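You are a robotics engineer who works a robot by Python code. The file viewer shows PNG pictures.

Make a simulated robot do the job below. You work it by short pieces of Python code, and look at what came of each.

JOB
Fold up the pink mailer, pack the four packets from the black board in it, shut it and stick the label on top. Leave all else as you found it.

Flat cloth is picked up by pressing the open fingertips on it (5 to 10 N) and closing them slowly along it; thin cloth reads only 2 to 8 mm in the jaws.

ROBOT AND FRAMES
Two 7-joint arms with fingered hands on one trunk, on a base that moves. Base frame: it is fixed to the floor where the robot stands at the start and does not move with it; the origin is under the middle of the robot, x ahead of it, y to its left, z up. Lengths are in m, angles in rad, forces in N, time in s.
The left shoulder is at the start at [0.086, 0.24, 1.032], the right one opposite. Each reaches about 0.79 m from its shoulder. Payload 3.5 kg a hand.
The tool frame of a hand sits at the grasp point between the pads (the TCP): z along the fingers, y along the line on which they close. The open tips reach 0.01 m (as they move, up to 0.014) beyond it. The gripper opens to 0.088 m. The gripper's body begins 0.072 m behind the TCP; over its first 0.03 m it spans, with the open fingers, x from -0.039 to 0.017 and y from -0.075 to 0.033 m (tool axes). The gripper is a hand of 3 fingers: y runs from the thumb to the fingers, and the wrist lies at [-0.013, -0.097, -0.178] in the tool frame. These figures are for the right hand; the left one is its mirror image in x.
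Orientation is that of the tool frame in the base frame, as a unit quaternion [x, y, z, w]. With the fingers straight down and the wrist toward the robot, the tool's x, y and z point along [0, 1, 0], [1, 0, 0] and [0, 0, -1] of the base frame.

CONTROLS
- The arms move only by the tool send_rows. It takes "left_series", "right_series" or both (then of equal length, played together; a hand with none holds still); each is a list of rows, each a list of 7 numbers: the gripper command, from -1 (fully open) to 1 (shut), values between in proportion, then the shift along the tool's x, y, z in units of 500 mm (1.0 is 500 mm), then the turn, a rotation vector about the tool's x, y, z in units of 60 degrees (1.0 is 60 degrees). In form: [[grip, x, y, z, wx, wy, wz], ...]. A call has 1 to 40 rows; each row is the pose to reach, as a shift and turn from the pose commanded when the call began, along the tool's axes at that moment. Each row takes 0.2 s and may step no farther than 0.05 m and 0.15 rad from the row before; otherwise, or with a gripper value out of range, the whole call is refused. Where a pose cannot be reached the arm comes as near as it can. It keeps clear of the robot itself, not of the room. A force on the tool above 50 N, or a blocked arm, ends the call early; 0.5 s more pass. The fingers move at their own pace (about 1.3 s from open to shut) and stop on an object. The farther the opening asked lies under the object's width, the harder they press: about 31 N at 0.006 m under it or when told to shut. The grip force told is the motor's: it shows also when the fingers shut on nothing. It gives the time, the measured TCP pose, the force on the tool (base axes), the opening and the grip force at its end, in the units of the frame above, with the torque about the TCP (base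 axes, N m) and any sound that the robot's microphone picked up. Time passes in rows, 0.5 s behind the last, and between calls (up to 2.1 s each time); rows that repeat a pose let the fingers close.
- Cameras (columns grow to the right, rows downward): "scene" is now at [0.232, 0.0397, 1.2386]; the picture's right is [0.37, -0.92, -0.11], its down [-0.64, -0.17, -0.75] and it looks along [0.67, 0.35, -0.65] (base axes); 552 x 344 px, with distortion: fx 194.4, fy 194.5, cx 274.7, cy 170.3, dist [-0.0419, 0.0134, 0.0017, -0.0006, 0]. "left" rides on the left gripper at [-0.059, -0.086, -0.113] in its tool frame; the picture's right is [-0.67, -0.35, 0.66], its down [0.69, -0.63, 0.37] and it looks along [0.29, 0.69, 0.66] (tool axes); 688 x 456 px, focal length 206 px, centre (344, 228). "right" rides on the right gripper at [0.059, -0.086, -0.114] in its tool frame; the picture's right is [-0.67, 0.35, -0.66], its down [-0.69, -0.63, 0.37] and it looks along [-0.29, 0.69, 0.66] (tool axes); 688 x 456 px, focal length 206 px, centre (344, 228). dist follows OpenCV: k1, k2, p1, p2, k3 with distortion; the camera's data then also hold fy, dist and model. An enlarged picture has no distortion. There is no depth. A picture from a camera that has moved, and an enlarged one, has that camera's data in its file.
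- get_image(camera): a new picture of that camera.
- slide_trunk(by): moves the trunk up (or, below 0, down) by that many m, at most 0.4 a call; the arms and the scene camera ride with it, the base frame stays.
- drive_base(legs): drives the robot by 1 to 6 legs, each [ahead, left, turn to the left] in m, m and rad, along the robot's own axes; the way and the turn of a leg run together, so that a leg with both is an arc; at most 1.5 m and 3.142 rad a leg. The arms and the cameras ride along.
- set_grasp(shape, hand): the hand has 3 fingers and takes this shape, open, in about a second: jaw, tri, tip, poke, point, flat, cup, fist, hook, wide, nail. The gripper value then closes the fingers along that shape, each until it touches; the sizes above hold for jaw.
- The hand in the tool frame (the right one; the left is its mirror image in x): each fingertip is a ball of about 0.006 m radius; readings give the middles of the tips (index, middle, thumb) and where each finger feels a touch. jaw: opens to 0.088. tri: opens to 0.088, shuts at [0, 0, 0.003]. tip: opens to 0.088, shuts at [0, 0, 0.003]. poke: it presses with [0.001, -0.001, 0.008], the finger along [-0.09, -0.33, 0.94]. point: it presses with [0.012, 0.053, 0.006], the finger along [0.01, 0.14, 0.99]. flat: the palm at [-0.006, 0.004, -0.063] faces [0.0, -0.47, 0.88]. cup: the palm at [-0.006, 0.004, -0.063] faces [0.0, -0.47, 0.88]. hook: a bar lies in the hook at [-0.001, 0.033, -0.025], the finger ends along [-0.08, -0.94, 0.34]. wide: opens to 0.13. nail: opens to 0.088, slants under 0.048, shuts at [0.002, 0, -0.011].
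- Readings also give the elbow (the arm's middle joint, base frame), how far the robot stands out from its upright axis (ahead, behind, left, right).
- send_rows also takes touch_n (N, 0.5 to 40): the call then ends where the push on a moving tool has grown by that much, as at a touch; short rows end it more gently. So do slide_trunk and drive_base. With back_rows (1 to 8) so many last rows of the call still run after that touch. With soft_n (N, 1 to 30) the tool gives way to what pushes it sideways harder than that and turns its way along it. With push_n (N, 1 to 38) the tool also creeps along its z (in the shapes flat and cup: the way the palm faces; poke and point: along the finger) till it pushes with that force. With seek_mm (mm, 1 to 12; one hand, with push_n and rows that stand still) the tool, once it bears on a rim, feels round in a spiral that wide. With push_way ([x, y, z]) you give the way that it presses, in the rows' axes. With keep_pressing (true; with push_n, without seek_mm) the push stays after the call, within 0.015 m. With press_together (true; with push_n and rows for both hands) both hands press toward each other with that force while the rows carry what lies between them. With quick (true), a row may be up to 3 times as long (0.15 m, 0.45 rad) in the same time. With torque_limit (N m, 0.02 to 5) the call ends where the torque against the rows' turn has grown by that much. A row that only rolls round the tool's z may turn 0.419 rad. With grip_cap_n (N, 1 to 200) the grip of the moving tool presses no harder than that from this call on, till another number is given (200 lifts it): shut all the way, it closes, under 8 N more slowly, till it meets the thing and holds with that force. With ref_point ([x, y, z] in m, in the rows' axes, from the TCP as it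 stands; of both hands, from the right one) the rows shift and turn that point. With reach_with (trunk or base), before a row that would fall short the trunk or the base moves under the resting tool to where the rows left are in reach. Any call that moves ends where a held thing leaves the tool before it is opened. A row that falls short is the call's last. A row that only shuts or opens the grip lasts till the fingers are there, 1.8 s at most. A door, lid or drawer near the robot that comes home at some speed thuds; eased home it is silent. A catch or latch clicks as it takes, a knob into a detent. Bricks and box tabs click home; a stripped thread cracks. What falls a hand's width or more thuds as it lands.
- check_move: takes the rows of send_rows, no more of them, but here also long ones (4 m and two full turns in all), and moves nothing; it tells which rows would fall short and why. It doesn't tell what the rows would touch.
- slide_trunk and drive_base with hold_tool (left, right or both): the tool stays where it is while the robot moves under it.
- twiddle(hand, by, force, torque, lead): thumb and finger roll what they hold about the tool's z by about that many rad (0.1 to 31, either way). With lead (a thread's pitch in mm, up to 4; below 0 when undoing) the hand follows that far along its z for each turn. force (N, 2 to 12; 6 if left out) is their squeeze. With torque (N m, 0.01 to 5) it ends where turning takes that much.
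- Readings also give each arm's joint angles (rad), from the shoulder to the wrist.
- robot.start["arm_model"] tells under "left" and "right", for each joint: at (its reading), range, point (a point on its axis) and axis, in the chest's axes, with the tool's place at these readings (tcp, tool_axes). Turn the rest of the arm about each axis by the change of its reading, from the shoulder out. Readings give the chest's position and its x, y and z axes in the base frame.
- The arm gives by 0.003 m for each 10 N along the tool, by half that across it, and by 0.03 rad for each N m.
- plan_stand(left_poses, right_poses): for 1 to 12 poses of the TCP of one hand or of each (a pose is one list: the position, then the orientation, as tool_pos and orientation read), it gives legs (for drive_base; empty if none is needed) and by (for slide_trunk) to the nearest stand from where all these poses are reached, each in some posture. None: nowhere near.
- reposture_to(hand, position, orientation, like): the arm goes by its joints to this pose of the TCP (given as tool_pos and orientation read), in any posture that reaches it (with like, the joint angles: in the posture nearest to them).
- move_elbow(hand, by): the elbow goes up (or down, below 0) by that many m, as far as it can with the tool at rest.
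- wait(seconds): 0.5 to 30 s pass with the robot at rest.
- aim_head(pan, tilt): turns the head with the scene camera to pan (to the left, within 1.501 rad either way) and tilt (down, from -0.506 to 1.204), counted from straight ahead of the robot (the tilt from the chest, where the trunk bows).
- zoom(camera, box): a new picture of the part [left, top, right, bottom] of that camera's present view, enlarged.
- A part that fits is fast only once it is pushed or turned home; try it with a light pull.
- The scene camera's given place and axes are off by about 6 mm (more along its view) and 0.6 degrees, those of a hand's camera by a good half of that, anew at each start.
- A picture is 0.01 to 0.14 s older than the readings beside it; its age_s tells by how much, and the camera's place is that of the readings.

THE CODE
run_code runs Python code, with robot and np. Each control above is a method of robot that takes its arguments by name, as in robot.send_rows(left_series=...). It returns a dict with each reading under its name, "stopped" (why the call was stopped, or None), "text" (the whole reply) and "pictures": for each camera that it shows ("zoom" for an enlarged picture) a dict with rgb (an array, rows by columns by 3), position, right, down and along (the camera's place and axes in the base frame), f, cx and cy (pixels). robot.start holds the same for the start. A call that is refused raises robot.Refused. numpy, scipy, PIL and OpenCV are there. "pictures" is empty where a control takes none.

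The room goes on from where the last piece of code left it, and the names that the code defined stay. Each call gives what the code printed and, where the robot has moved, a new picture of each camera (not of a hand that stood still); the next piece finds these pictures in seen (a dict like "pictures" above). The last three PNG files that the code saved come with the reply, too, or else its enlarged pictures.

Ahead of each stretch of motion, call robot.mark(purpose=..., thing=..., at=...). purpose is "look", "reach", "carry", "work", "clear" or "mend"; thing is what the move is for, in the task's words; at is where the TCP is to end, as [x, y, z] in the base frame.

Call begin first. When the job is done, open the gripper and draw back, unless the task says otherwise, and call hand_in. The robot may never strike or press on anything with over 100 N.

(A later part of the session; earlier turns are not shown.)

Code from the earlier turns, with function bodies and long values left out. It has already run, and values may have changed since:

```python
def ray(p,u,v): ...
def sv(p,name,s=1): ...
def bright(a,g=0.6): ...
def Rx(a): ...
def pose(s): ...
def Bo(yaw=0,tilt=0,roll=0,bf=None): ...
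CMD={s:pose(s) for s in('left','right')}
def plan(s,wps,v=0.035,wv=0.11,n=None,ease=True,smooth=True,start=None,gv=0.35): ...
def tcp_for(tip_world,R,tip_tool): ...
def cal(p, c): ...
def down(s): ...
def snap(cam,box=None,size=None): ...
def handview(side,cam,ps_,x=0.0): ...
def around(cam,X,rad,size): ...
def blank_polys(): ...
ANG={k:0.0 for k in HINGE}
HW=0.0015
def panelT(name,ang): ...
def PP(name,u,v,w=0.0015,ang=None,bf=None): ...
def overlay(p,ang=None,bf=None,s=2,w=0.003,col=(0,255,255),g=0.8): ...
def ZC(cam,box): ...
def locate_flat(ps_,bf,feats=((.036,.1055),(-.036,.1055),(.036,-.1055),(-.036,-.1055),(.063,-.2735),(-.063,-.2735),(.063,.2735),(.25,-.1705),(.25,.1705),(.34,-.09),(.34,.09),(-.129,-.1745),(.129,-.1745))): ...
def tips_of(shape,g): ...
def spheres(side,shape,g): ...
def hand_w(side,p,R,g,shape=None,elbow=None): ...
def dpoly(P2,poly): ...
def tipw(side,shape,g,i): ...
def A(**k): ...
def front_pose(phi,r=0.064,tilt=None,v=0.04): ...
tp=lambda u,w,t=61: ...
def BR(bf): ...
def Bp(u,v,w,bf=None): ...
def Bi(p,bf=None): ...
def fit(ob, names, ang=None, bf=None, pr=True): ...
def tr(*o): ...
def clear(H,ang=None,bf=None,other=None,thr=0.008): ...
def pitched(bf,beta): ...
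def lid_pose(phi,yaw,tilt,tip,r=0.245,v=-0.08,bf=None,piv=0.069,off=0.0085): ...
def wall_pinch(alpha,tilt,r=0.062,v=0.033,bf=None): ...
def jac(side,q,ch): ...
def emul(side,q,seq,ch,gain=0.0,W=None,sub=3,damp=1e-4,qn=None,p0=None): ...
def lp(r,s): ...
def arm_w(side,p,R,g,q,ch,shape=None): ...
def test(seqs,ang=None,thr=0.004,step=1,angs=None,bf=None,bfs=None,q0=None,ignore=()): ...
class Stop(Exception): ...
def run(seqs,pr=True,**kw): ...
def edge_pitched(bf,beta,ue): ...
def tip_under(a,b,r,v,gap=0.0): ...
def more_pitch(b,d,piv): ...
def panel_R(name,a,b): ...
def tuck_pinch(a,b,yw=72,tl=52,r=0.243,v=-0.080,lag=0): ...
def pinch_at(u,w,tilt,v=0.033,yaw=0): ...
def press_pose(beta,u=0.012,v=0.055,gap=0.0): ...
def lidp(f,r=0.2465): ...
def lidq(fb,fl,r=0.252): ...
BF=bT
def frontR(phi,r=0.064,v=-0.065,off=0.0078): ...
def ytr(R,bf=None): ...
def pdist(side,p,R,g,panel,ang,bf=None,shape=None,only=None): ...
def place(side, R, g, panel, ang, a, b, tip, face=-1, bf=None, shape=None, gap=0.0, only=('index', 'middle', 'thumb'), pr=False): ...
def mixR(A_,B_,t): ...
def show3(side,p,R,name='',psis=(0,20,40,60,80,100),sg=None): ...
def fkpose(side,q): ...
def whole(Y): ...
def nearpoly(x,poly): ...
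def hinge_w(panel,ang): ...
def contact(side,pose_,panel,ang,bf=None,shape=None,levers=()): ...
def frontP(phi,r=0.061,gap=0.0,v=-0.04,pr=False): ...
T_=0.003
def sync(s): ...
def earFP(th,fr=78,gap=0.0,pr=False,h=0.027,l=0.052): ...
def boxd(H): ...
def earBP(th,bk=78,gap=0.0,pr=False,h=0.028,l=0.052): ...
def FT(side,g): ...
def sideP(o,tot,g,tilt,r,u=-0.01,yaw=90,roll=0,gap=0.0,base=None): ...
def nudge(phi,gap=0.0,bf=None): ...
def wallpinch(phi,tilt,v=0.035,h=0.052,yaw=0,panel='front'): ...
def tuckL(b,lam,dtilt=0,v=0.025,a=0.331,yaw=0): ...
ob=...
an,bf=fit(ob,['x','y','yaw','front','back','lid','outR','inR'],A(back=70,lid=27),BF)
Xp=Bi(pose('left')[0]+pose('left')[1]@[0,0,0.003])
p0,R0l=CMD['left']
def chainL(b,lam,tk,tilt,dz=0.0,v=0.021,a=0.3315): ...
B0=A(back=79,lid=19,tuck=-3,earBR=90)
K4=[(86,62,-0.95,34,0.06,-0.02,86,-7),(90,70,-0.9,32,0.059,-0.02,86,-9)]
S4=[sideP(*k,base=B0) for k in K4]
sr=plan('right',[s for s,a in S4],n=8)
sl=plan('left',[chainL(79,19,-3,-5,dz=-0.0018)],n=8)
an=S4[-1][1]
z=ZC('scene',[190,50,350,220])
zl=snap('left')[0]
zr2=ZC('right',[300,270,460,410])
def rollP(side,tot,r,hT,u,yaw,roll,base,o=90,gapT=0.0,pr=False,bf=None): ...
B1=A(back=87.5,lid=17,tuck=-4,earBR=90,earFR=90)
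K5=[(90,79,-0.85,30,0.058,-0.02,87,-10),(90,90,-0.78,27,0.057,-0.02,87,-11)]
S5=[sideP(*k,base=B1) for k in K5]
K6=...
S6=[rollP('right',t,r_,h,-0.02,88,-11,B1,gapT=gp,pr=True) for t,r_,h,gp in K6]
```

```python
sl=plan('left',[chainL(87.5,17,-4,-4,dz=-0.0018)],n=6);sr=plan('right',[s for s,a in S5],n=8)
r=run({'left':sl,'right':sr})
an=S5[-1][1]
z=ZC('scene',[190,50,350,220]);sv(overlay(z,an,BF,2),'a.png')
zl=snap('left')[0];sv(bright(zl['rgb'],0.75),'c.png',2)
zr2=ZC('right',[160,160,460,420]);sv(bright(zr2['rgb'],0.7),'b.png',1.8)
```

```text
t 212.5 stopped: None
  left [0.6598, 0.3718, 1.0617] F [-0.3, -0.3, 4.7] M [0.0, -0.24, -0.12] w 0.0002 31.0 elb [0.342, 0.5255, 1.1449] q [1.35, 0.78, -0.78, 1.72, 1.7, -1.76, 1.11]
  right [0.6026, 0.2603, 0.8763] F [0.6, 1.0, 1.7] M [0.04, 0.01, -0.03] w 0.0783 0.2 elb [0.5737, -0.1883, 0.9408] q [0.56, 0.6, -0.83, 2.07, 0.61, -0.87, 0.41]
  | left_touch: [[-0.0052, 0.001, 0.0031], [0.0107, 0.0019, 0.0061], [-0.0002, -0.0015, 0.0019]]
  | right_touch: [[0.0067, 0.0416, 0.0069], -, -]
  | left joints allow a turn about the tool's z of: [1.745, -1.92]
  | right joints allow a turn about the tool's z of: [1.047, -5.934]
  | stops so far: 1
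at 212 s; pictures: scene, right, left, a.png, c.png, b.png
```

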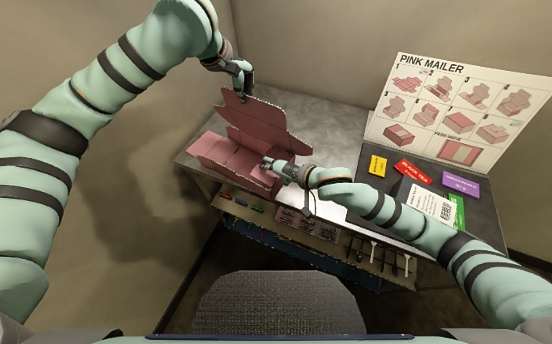

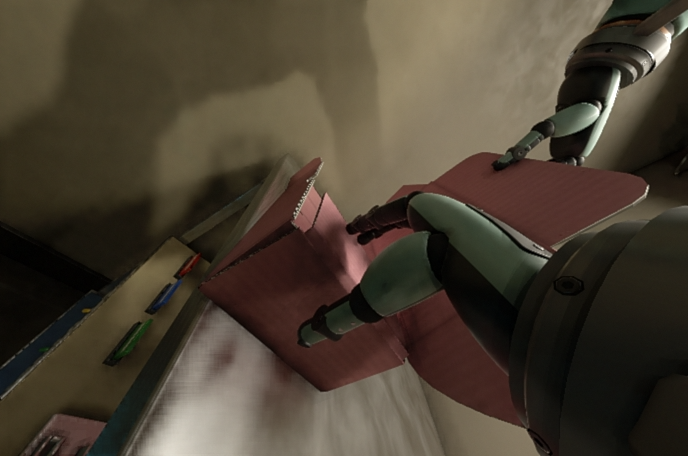

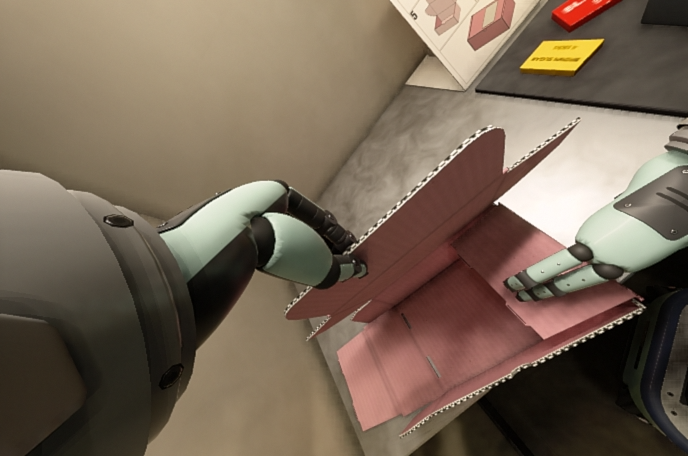

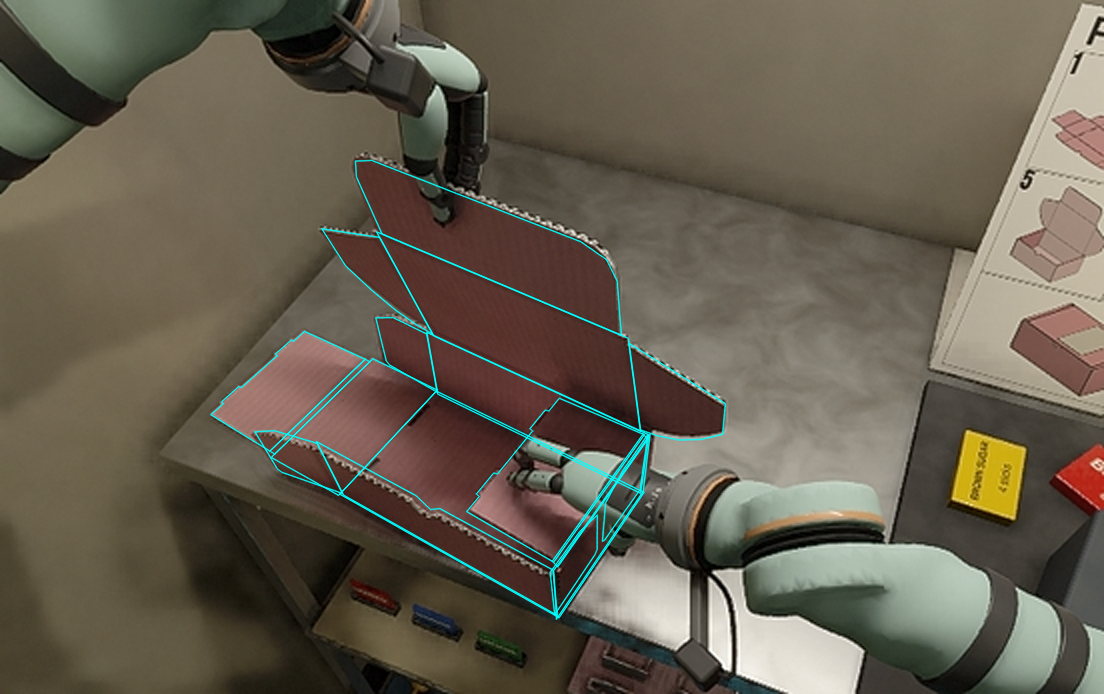

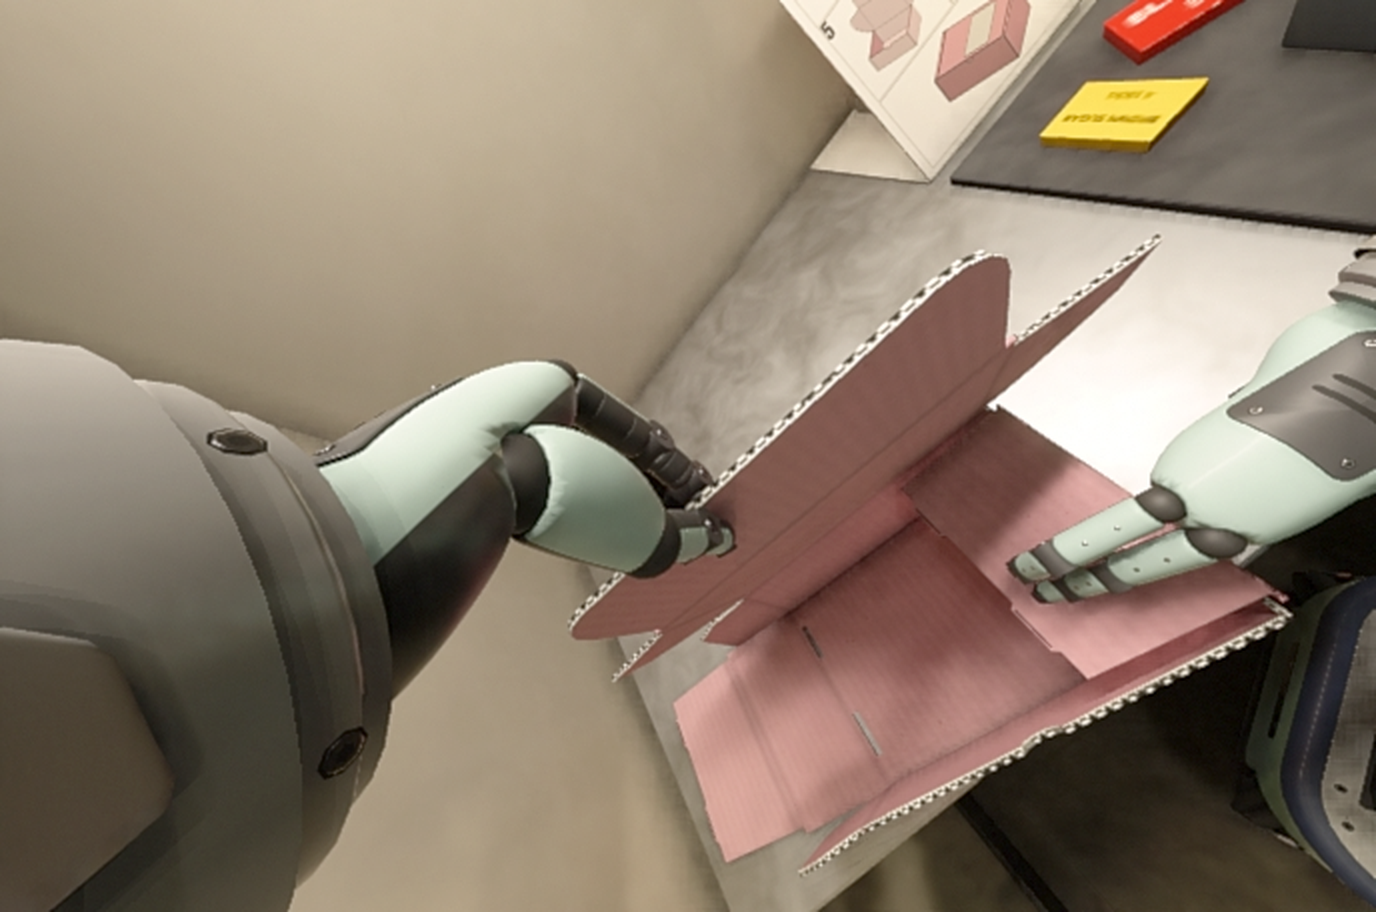

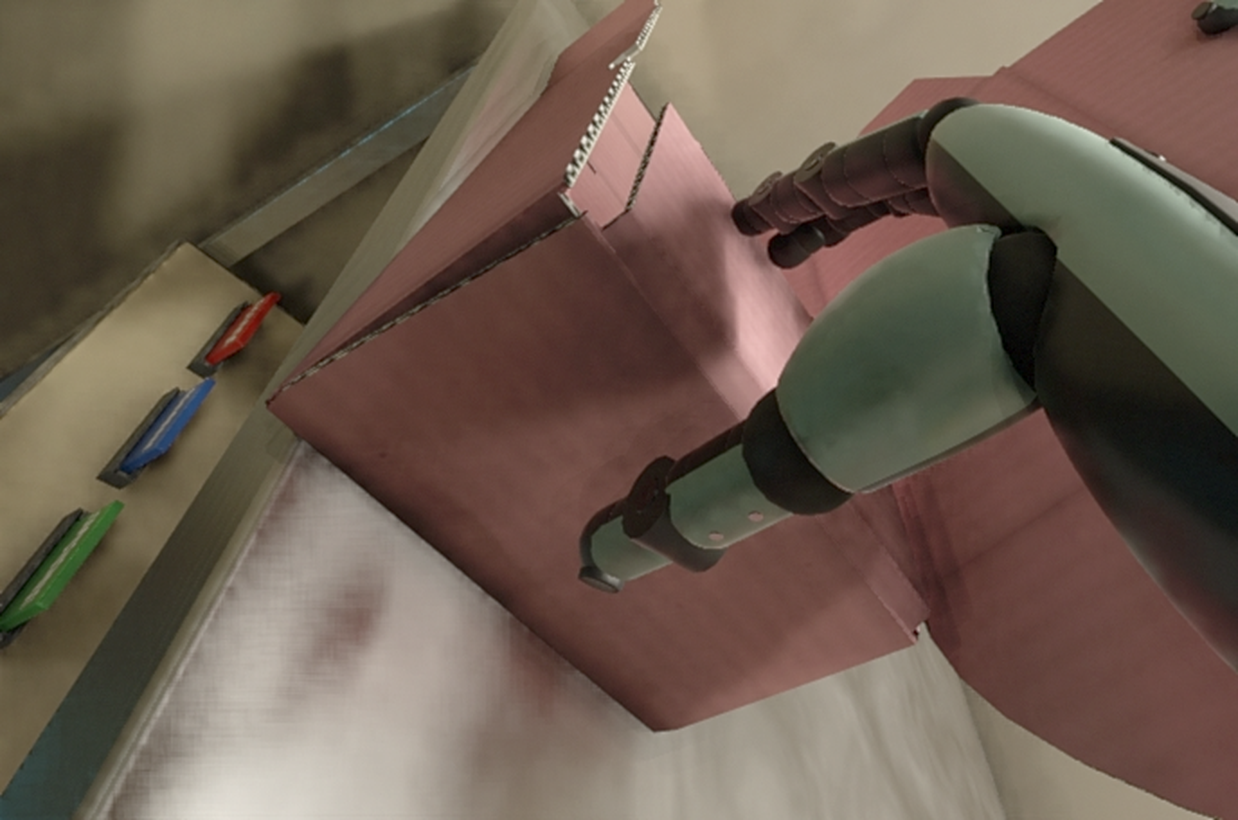

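```python
ANG.update(B1);ANG['front']=84
sr=plan('right',[s for s,a in S6[:5]],v=0.007,wv=0.05,gv=0.16)
robot.mark(purpose='work',thing='right inner wall of the pink mailer',at=S6[-1][0][0].tolist())
r=run({'right':sr})
an=S6[4][1];an['front']=84
z=ZC('scene',[220,120,330,220]);sv(overlay(z,an,BF,2),'a.png')
zl=ZC('left',[400,150,688,400]);sv(bright(zl['rgb'],0.65),'c.png',2)
zr2=ZC('right',[160,160,460,420]);sv(bright(zr2['rgb'],0.7),'b.png',1.8)
```

```text
t 215.2 stopped: None
  left [0.6601, 0.3723, 1.0625] F [0.7, -0.6, 3.3] M [0.01, -0.19, -0.13] w 0.0002 31.2 elb [0.3418, 0.527, 1.1447] q [1.35, 0.78, -0.78, 1.72, 1.7, -1.76, 1.11]
  right [0.6023, 0.25, 0.8411] F [0.4, 0.1, 0.1] M [0.0, 0.0, 0.0] w 0.0269 12.7 elb [0.6014, -0.1303, 0.9633] q [0.76, 0.51, -0.91, 1.97, 0.91, -1.45, 0.65]
  | left_touch: [[-0.0052, 0.0006, 0.0032], [0.0108, 0.0028, 0.0057], [-0.0004, -0.0022, 0.0011]]
  | right_touch: [[0.0051, 0.0128, 0.0041], -, [0.0001, -0.0117, 0.0016]]
  | right joints allow a turn about the tool's z of: [1.396, -4.712]
  | stops so far: 1
at 216 s; pictures: scene, right, a.png, c.png, b.png
```

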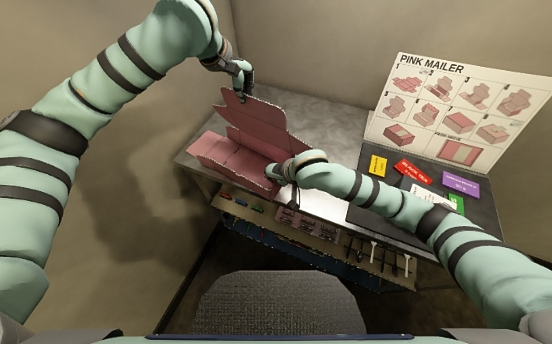

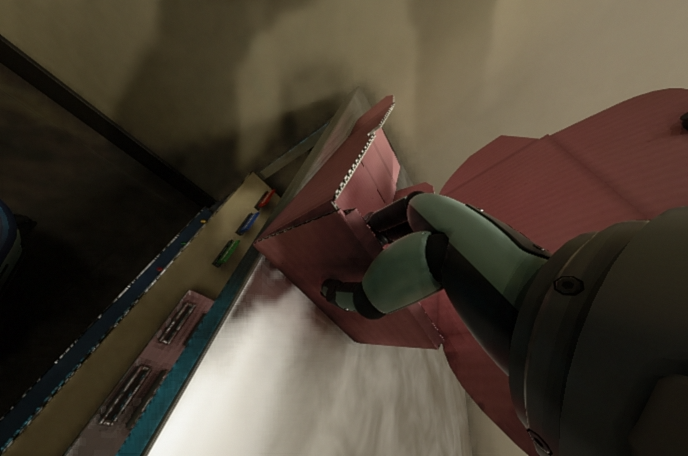

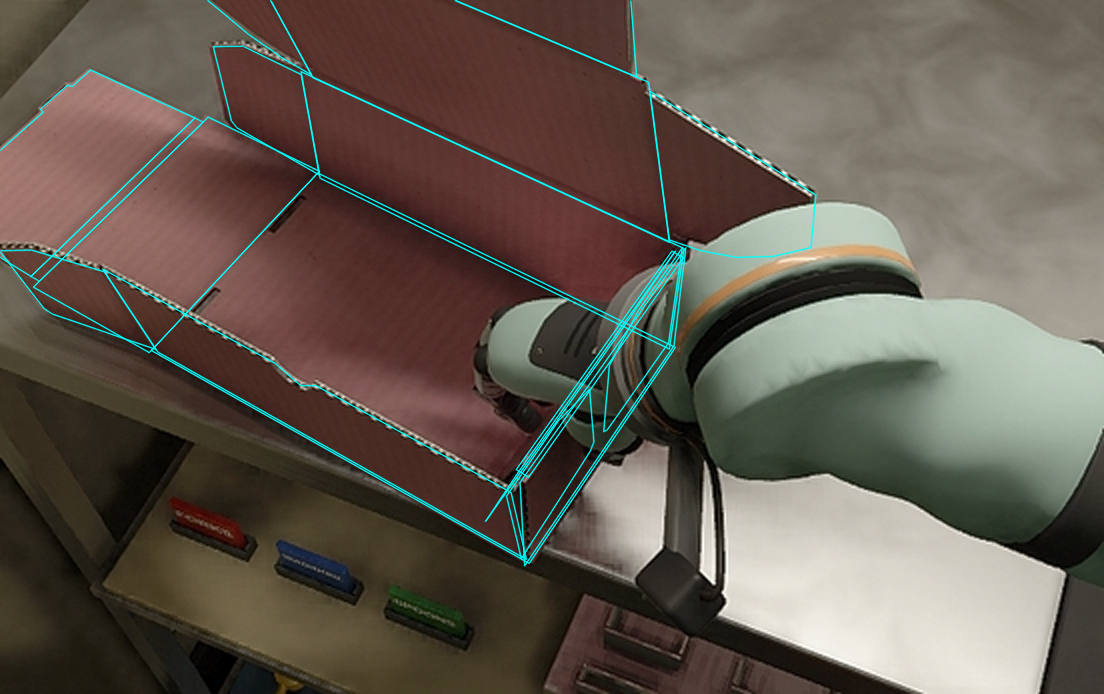

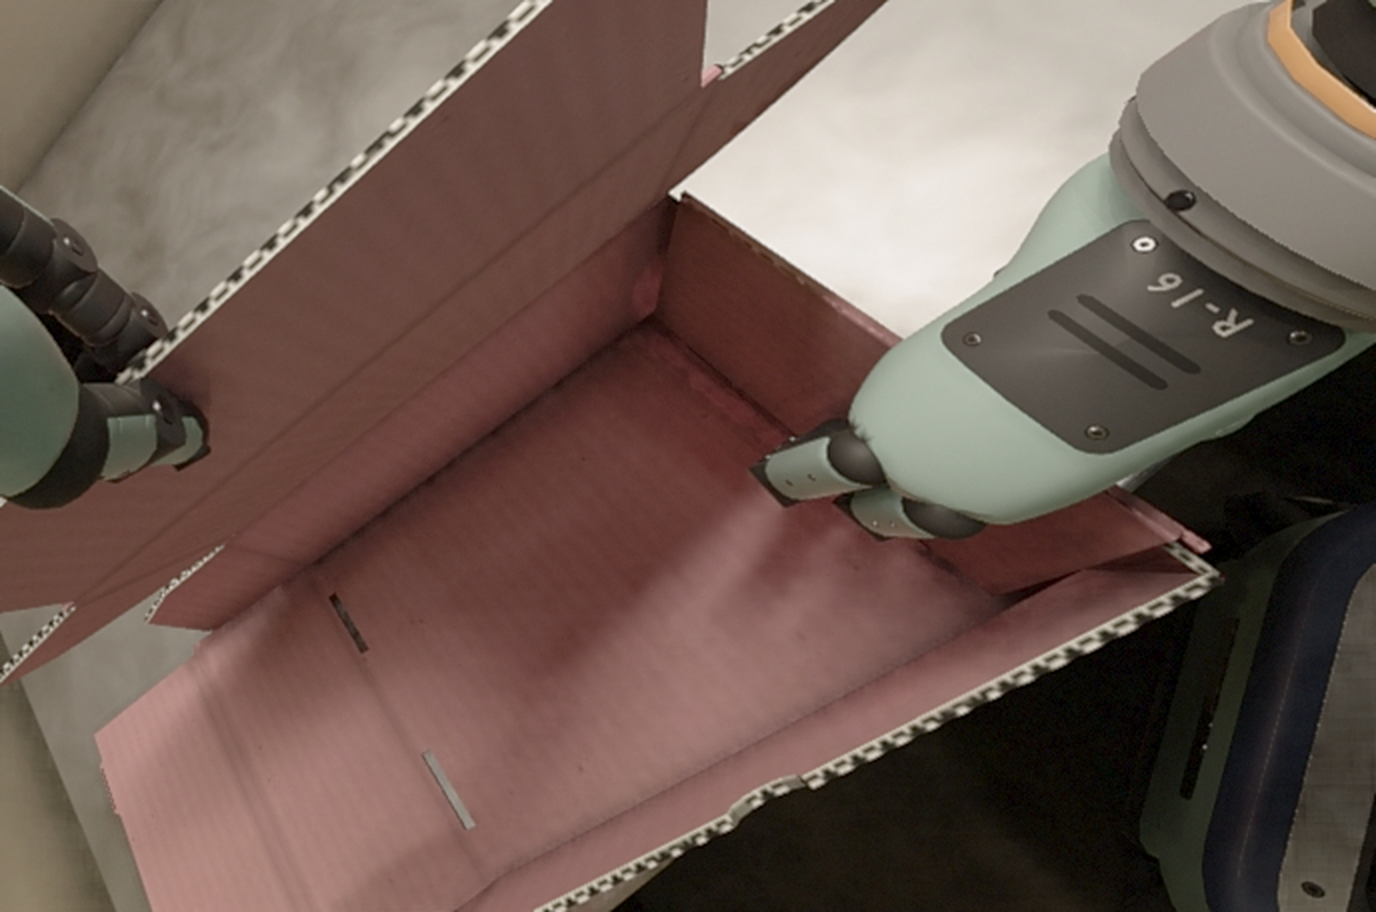

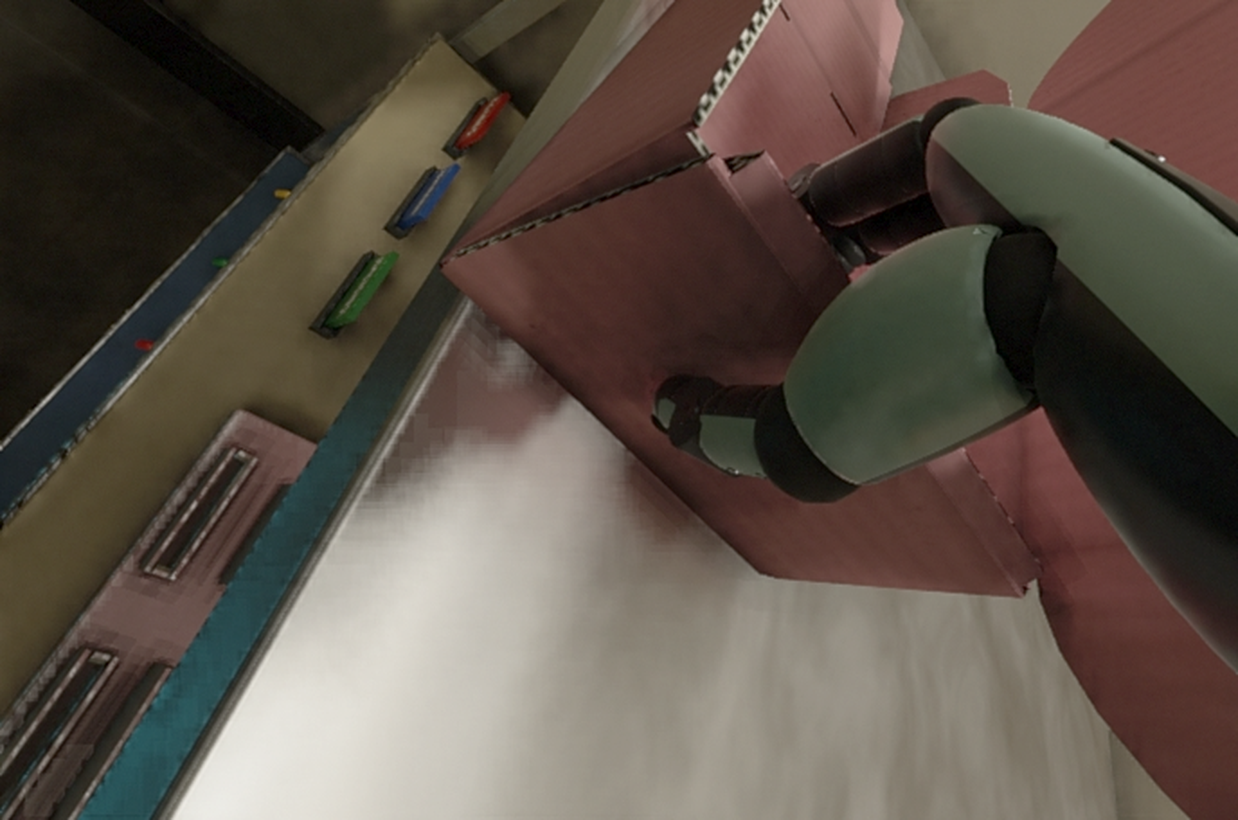

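```python
Rf=Bo(88,-1,-11);pf=tcp_for(Bp(-0.02,-0.109,0.0365),Rf,[0,0,0.003])
sr=plan('right',[(S6[5][0][0],S6[5][0][1],0.72),(pf,Rf,1)],n=6,ease=False);sr+=[sr[-1]]*2
r=run({'right':sr});print(r['text'])
zl=ZC('left',[480,220,660,380]);sv(bright(zl['rgb'],0.6),'c.png',2)
zr2=ZC('right',[230,170,460,370]);sv(bright(zr2['rgb'],0.65),'b.png',1.8)
```

```text
t 218.5 stopped: None
  left [0.6603, 0.372, 1.0625] F [0.7, -0.5, 3.9] M [0.0, -0.21, -0.06] w 0.0002 30.8 elb [0.3424, 0.5272, 1.1447] q [1.35, 0.78, -0.78, 1.72, 1.7, -1.76, 1.11]
  right [0.6013, 0.243, 0.8407] F [0.8, 0.4, -0.2] M [0.01, -0.03, 0.04] w 0.0105 30.9 elb [0.6073, -0.1293, 0.9625] q [0.78, 0.51, -0.92, 1.97, 0.96, -1.51, 0.68]
  | left_mean force: [0.36, -0.43, 4.3]
  | left_touch: [[-0.0053, 0.0014, 0.0027], [0.0108, 0.001, 0.0066], [0.0, -0.0022, 0.0014]]
  | right_mean force: [0.19, 0.88, 0.29]
  | right_touch: [[0.0057, 0.0073, 0.0034], [-0.0099, 0.0076, 0.0023], [-0.0004, -0.0055, 0.0009]]
  | right joints allow a turn about the tool's z of: [1.396, -4.712]
  | stops so far: 1
time: 218.5
left_tool_pos: [0.6603, 0.372, 1.0625]
left_orientation: [0.721, 0.692, -0.026, -0.021]
left_force: [0.7, -0.5, 3.9]
left_mean force: [0.36, -0.43, 4.3]
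left_moment: [0.0, -0.21, -0.06]
left_grip_width: 0.0002
left_gripper_force: 30.8
left_shape: jaw
left_fingertips: [[-0.0048, 0.0029, 0.0014], [0.0104, 0.0036, 0.0025], [0.0001, -0.007, 0.0019]]
left_touch: [[-0.0053, 0.0014, 0.0027], [0.0108, 0.001, 0.0066], [0.0, -0.0022, 0.0014]]
left_joint angles: [1.353, 0.784, -0.775, 1.721, 1.702, -1.763, 1.11]
left_elbow: [0.3424, 0.5272, 1.1447]
right_tool_pos: [0.6013, 0.243, 0.8407]
right_orientation: [0.046, 0.994, -0.012, 0.094]
right_force: [0.8, 0.4, -0.2]
right_mean force: [0.19, 0.88, 0.29]
right_moment: [0.01, -0.03, 0.04]
right_grip_width: 0.0105
right_gripper_force: 30.9
right_shape: jaw
right_fingertips: [[0.0038, 0.0098, 0.0032], [-0.0103, 0.0109, 0.0025], [0.0002, -0.0079, 0.0005]]
right_touch: [[0.0057, 0.0073, 0.0034], [-0.0099, 0.0076, 0.0023], [-0.0004, -0.0055, 0.0009]]
right_joint angles: [0.777, 0.51, -0.916, 1.969, 0.963, -1.513, 0.677]
right_elbow: [0.6073, -0.1293, 0.9625]
right joints allow a turn about the tool's z of: [1.396, -4.712]
trunk travel left (down, up): [-0.245, 0.21]
robot x, y, heading: [0.2164, 0.0451, 0.487]
stands out: [0.589, 0.25, 0.437, 0.403]
chest position: [0.2259, 0.0491, 1.1671]
chest axes: [[0.8747, 0.4695, -0.1206], [-0.4729, 0.8811, -0.0001], [0.1062, 0.0571, 0.9927]]
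head pan, tilt: [0.0, 0.85]
stops so far: 1
at 218 s; pictures: scene, right, c.png, b.png
```

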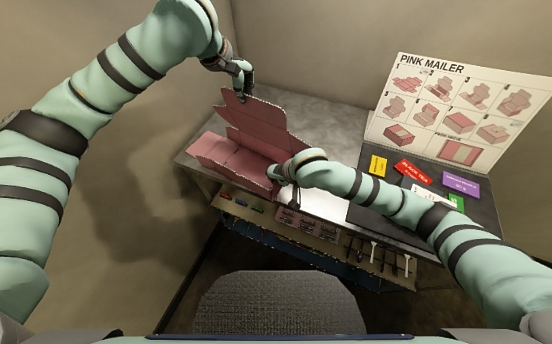

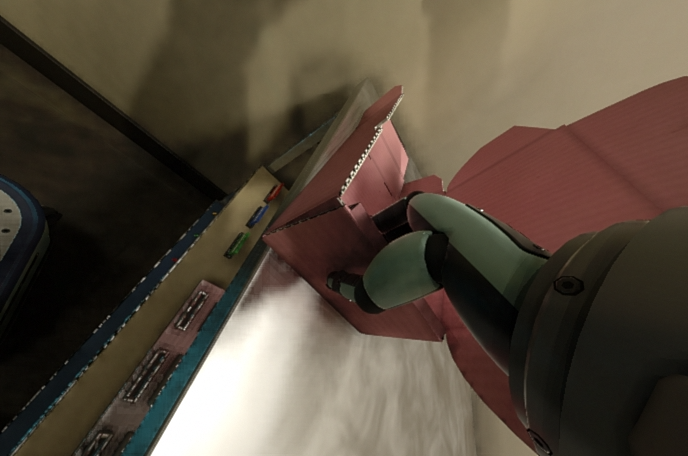

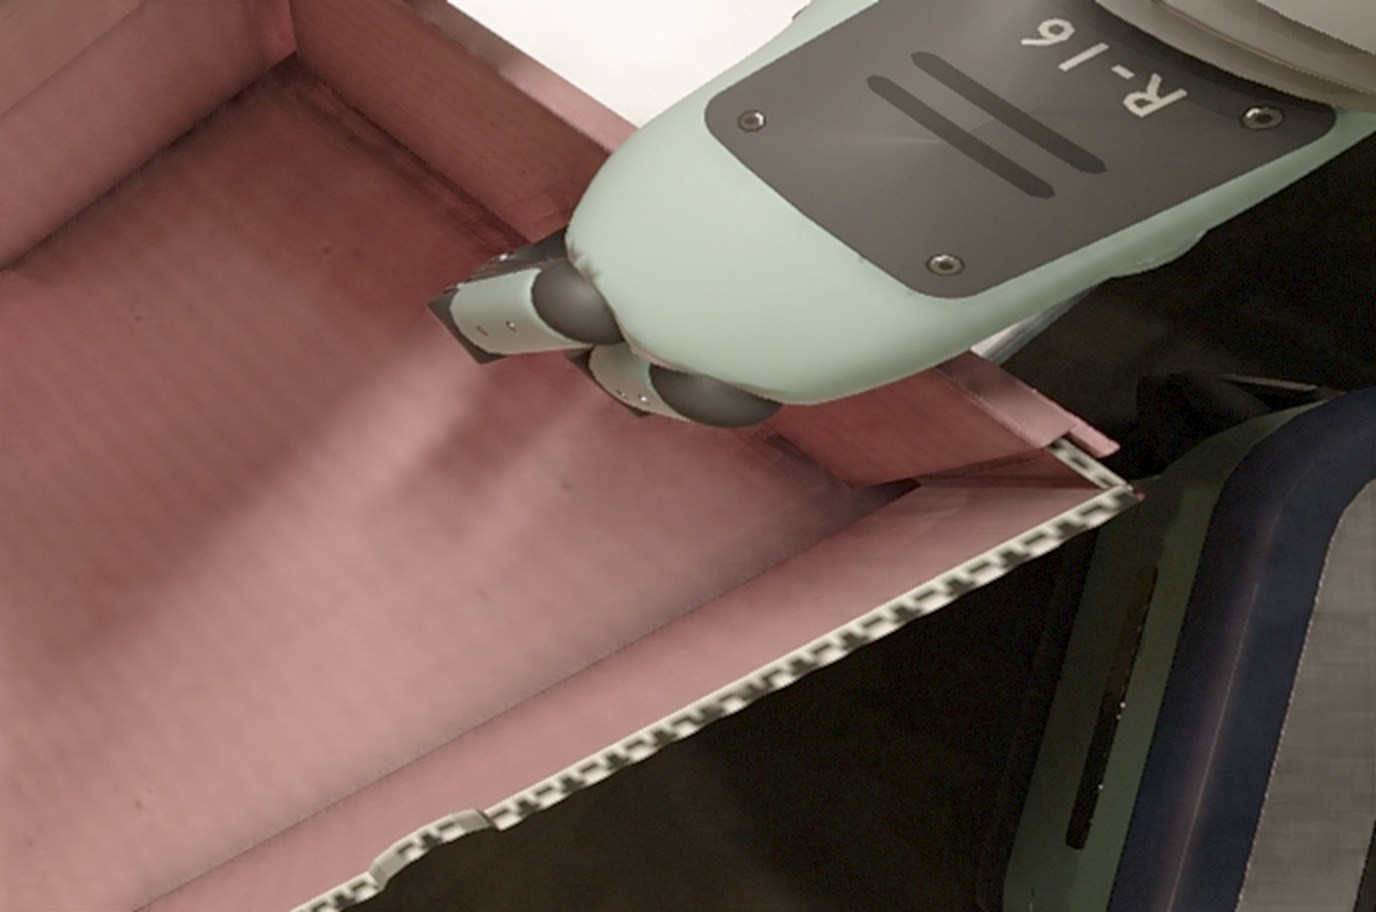

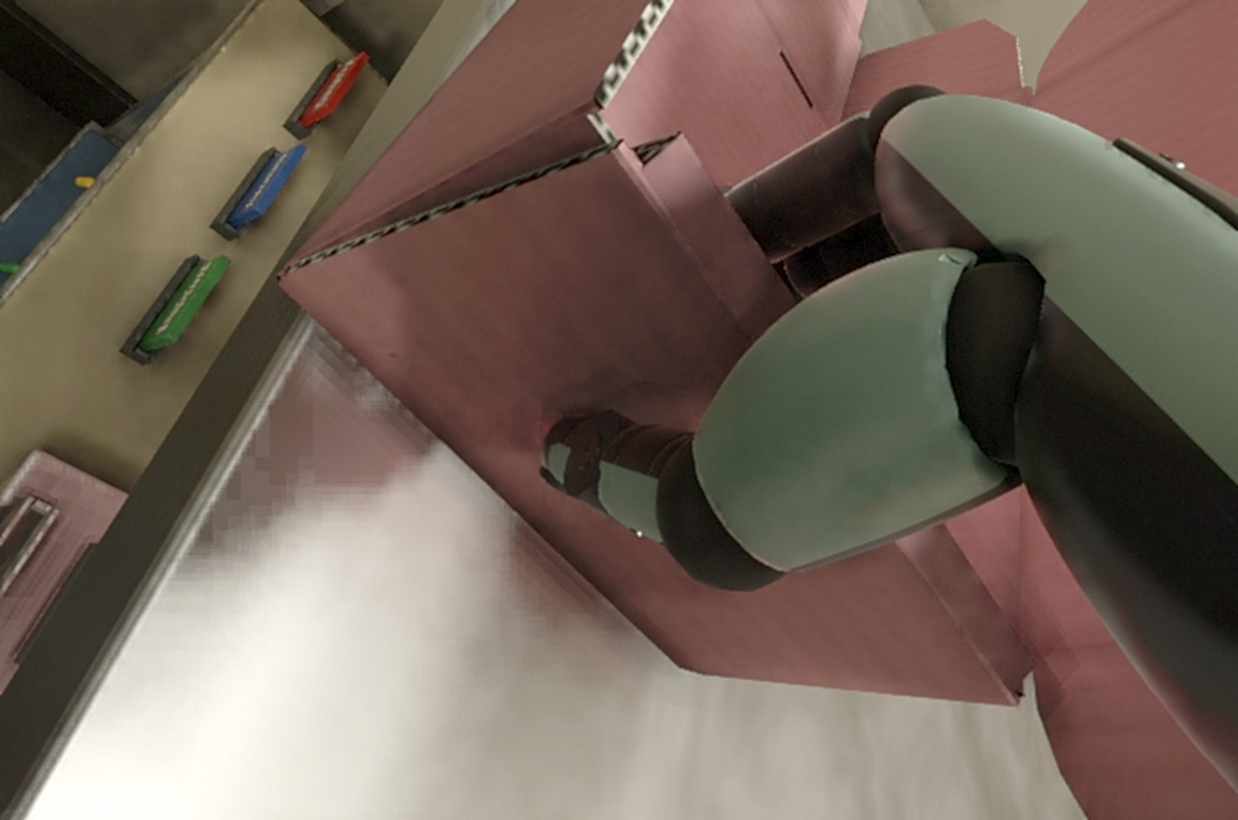

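```python
r=run({'right':[(*CMD['right'],1)]*8},push_n=14,push_way=down('right'));print([l for l in r['text'].split('\n') if 'sound' in l or 'click' in l or 'heard' in l])
zl=ZC('left',[540,270,660,360]);sv(bright(zl['rgb'],0.55),'c.png',2)
zr2=ZC('right',[315,180,395,240]);sv(bright(zr2['rgb'],0.6),'b.png',1.8)
```

```text
t 220.2 stopped: None
  left [0.6598, 0.3715, 1.0615] F [0.9, 1.1, 3.0] M [0.0, -0.21, -0.11] w 0.0002 30.7 elb [0.3416, 0.5264, 1.1432] q [1.35, 0.78, -0.78, 1.72, 1.7, -1.76, 1.1]
  right [0.6008, 0.2429, 0.8358] F [0.5, -4.6, 13.4] M [-0.05, -0.02, -0.05] w 0.0108 31.0 elb [0.6029, -0.1309, 0.9601] q [0.77, 0.51, -0.92, 1.96, 0.95, -1.5, 0.67]
  | left_mean force: [0.7, 1.33, 3.61]
  | left_touch: [[-0.005, 0.0008, 0.0035], [0.0109, 0.0011, 0.0061], [-0.0002, -0.0018, 0.0021]]
  | right_mean force: [-0.07, -3.29, 11.76]
  | right_touch: [[0.0043, 0.005, 0.0031], [-0.0065, 0.0064, 0.0014], [0.0005, -0.0053, 0.0004]]
  | right joints allow a turn about the tool's z of: [1.396, -4.712]
  | stops so far: 1
[]
at 220 s; pictures: scene, c.png, b.png
```

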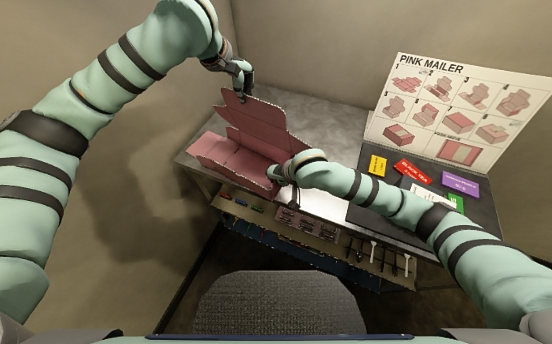

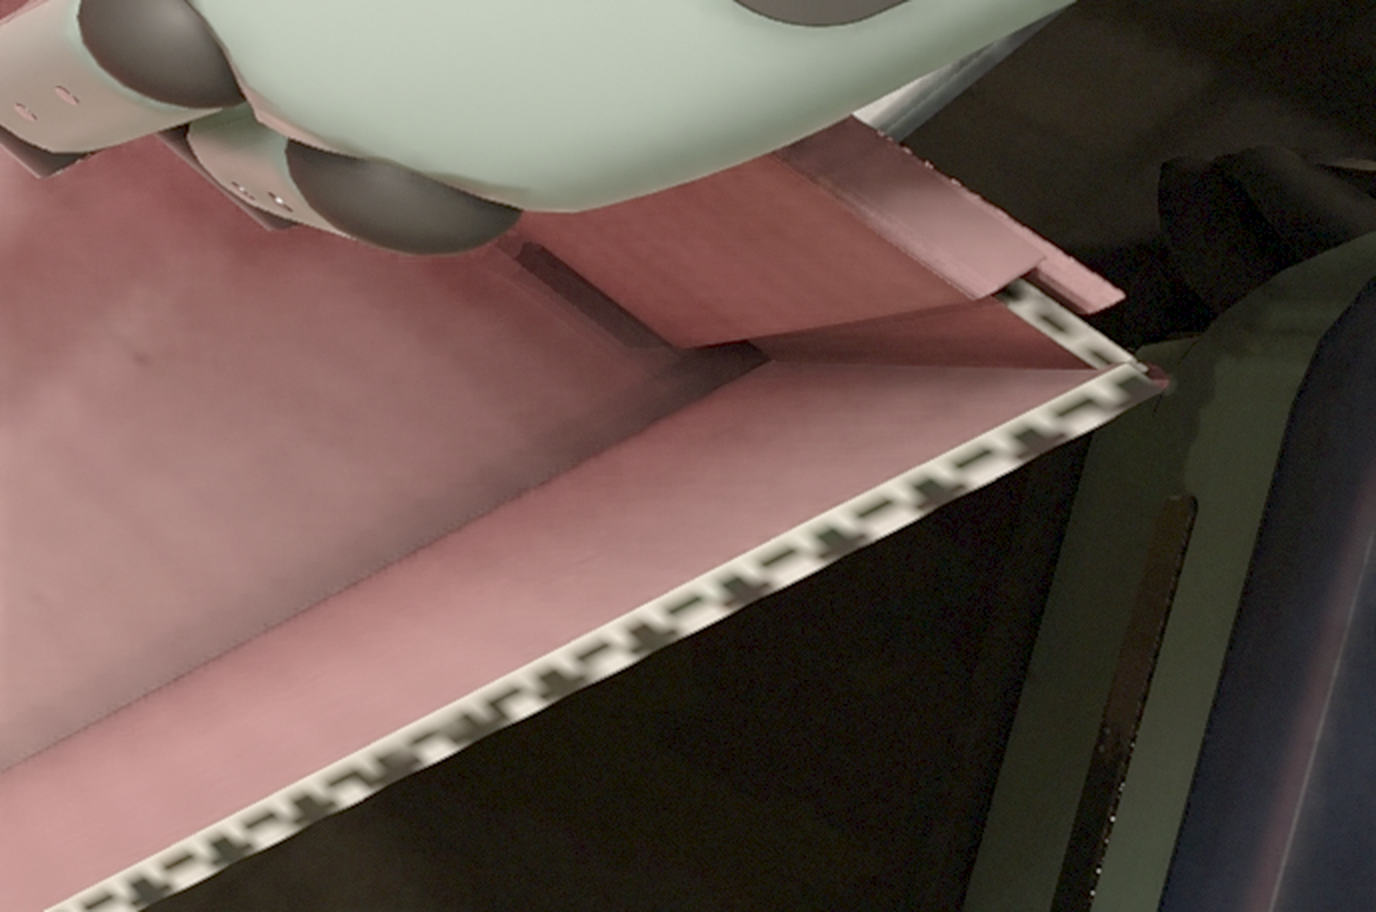

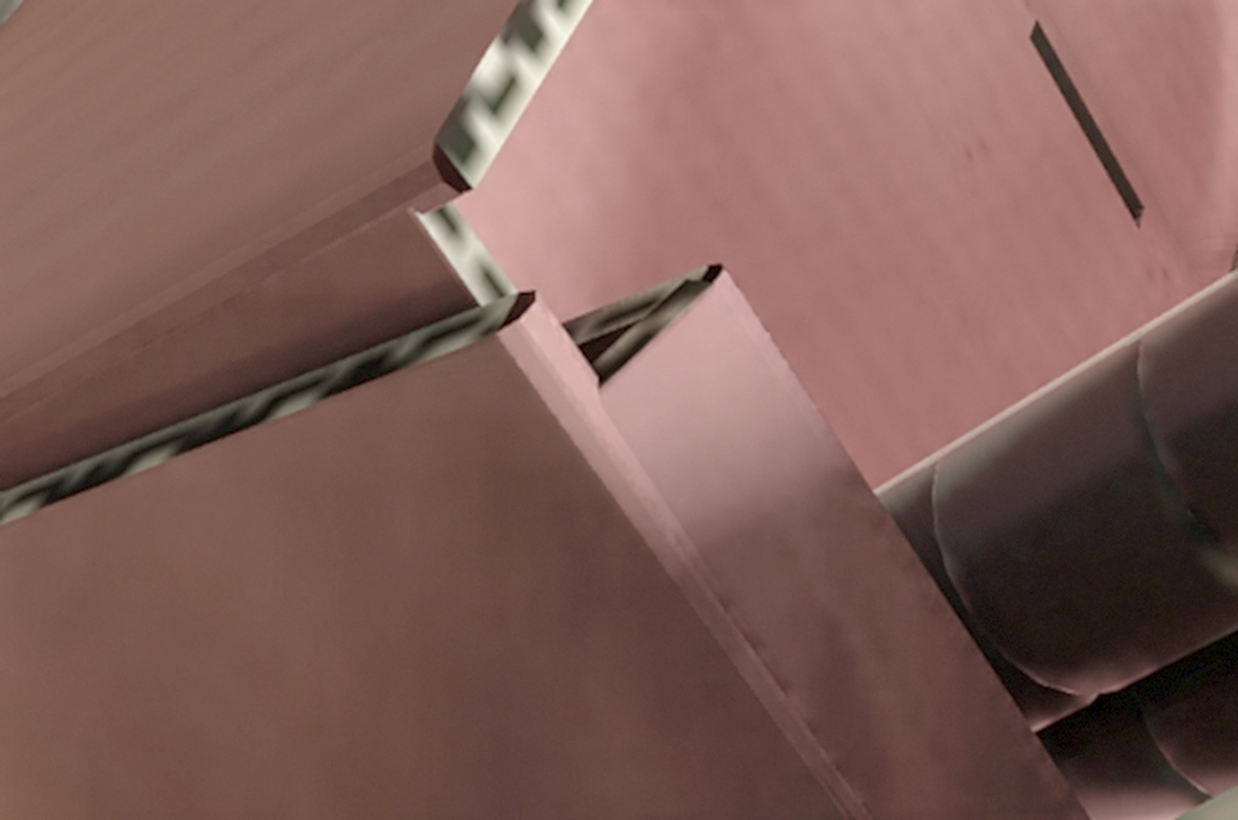

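```python
def onu(p,s,px,py,u,bf=None):
    o,d=ray(p,(px+.5)/s-.5,(py+.5)/s-.5);o=Bi(o,bf);d=BR(bf or BF).T@d;return o+d*(u-o[0])/d[0]
def onw(p,s,px,py,w,bf=None):
    o,d=ray(p,(px+.5)/s-.5,(py+.5)/s-.5);o=Bi(o,bf);d=BR(bf or BF).T@d;return o+d*(w-o[2])/d[2]
np.set_printoptions(precision=4,suppress=True)
for nm,px,py,u in[('outer top, outer face',500,333,-0.0705),('outer top2',535,291,-0.0705),('strip h1 outer',601,385,-0.066),('strip h2 outer',722,266,-0.066),('strip h1 inner',585,358,-0.066),('inner wall low',566,322,-0.0658),('ear top outer',412,210,-0.078)]:
    print(nm,onu(zr2,1.8,px,py,u))
print(Bi(zr2['position']),Bi(zl['position']))
for nm,px,py,w in[('corner',770,360,0.003),('inner foot',682,350,0.005),('tab a',520,248,0.005),('tab b',660,345,0.005),('strip h2',975,300,0.085),('strip h1',1045,258,0.083),('outer corner',1125,297,0.082),('ear top',1100,370,0.077)]:
    print(nm,onw(zl,2,px,py,w))
zl3=ZC('left',[500,225,600,310]);sv(bright(zl3['rgb'],0.45),'c.png',2)
```

```text
outer top, outer face [-0.0705 -0.1141  0.0808]
outer top2 [-0.0705 -0.1119  0.0815]
strip h1 outer [-0.066  -0.1118  0.0814]
strip h2 outer [-0.066  -0.106   0.0849]
strip h1 inner [-0.066  -0.1093  0.0797]
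inner wall low [-0.0658 -0.1053  0.0771]
ear top outer [-0.078  -0.119   0.0845]
[-0.1058 -0.1893  0.1378] [-0.0464 -0.0326  0.3802]
corner [-0.0648 -0.1084  0.003 ]
inner foot [-0.0607 -0.1034  0.005 ]
tab a [-0.0463 -0.1014  0.005 ]
tab b [-0.0594 -0.1024  0.005 ]
strip h2 [-0.0634 -0.1052  0.085 ]
strip h1 [-0.0632 -0.1114  0.083 ]
outer corner [-0.0676 -0.1127  0.082 ]
ear top [-0.0712 -0.1083  0.077 ]
at 220 s; pictures: c.png
```

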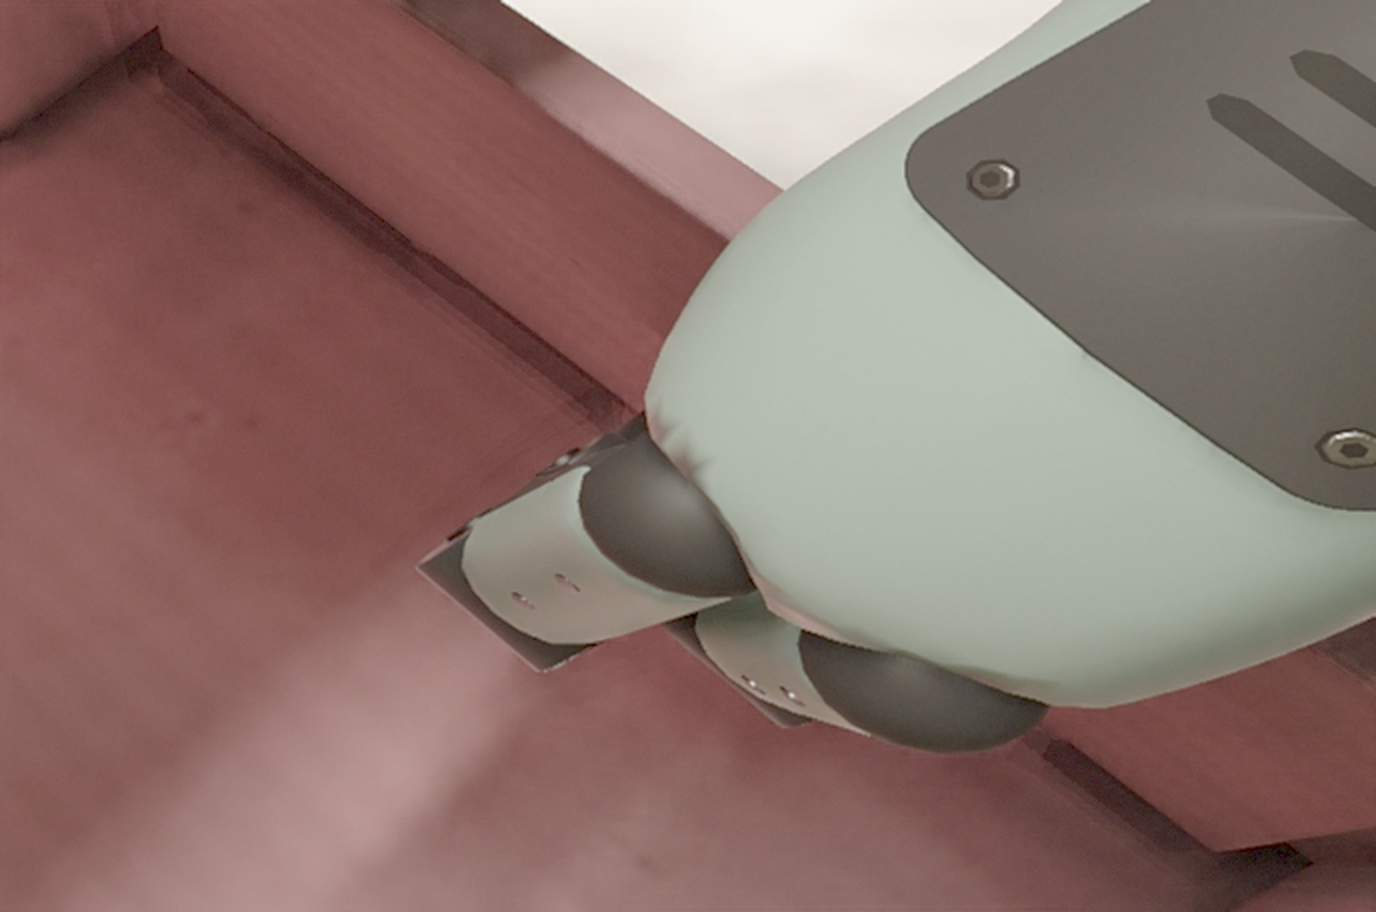

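```python
p,R=CMD['right']
r=run({'right':[(p,R,1)]*12},push_n=28,push_way=down('right'),grip_cap_n=16);print([l for l in r['text'].split('\n') if 'sound' in l or 'click' in l or 'heard' in l])
print(Bi(pose('right')[0]))
zl=ZC('left',[500,240,660,360]);sv(bright(zl['rgb'],0.55),'c.png',2)
zr2=ZC('right',[290,150,450,290]);sv(bright(zr2['rgb'],0.6),'b.png',1.8)
```

```text
t 222.9 stopped: None
  left [0.6595, 0.3715, 1.0615] F [0.9, 0.7, 2.1] M [0.02, -0.19, -0.08] w 0.0002 30.5 elb [0.3416, 0.5264, 1.1432] q [1.35, 0.78, -0.78, 1.71, 1.7, -1.76, 1.1]
  right [0.6017, 0.243, 0.818] F [-1.3, -2.8, 18.7] M [0.01, 0.02, -0.07] w 0.0116 15.9 elb [0.5956, -0.1331, 0.9524] q [0.74, 0.5, -0.94, 1.92, 0.89, -1.44, 0.64]
  | left_mean force: [0.64, 1.31, 2.97]
  | left_touch: [[-0.0048, 0.0012, 0.0033], [0.0115, 0.0005, 0.0061], [0.0001, -0.0038, 0.0018]]
  | right_mean force: [-0.01, -2.44, 19.24]
  | right_touch: [[0.0056, 0.003, 0.0028], [-0.0086, 0.0041, 0.0011], [-0.002, -0.0053, 0.0006]]
  | right joints allow a turn about the tool's z of: [1.396, -4.538]
  | stops so far: 1
[]
[-0.02   -0.1104  0.018 ]
at 223 s; pictures: scene, right, c.png, b.png
```

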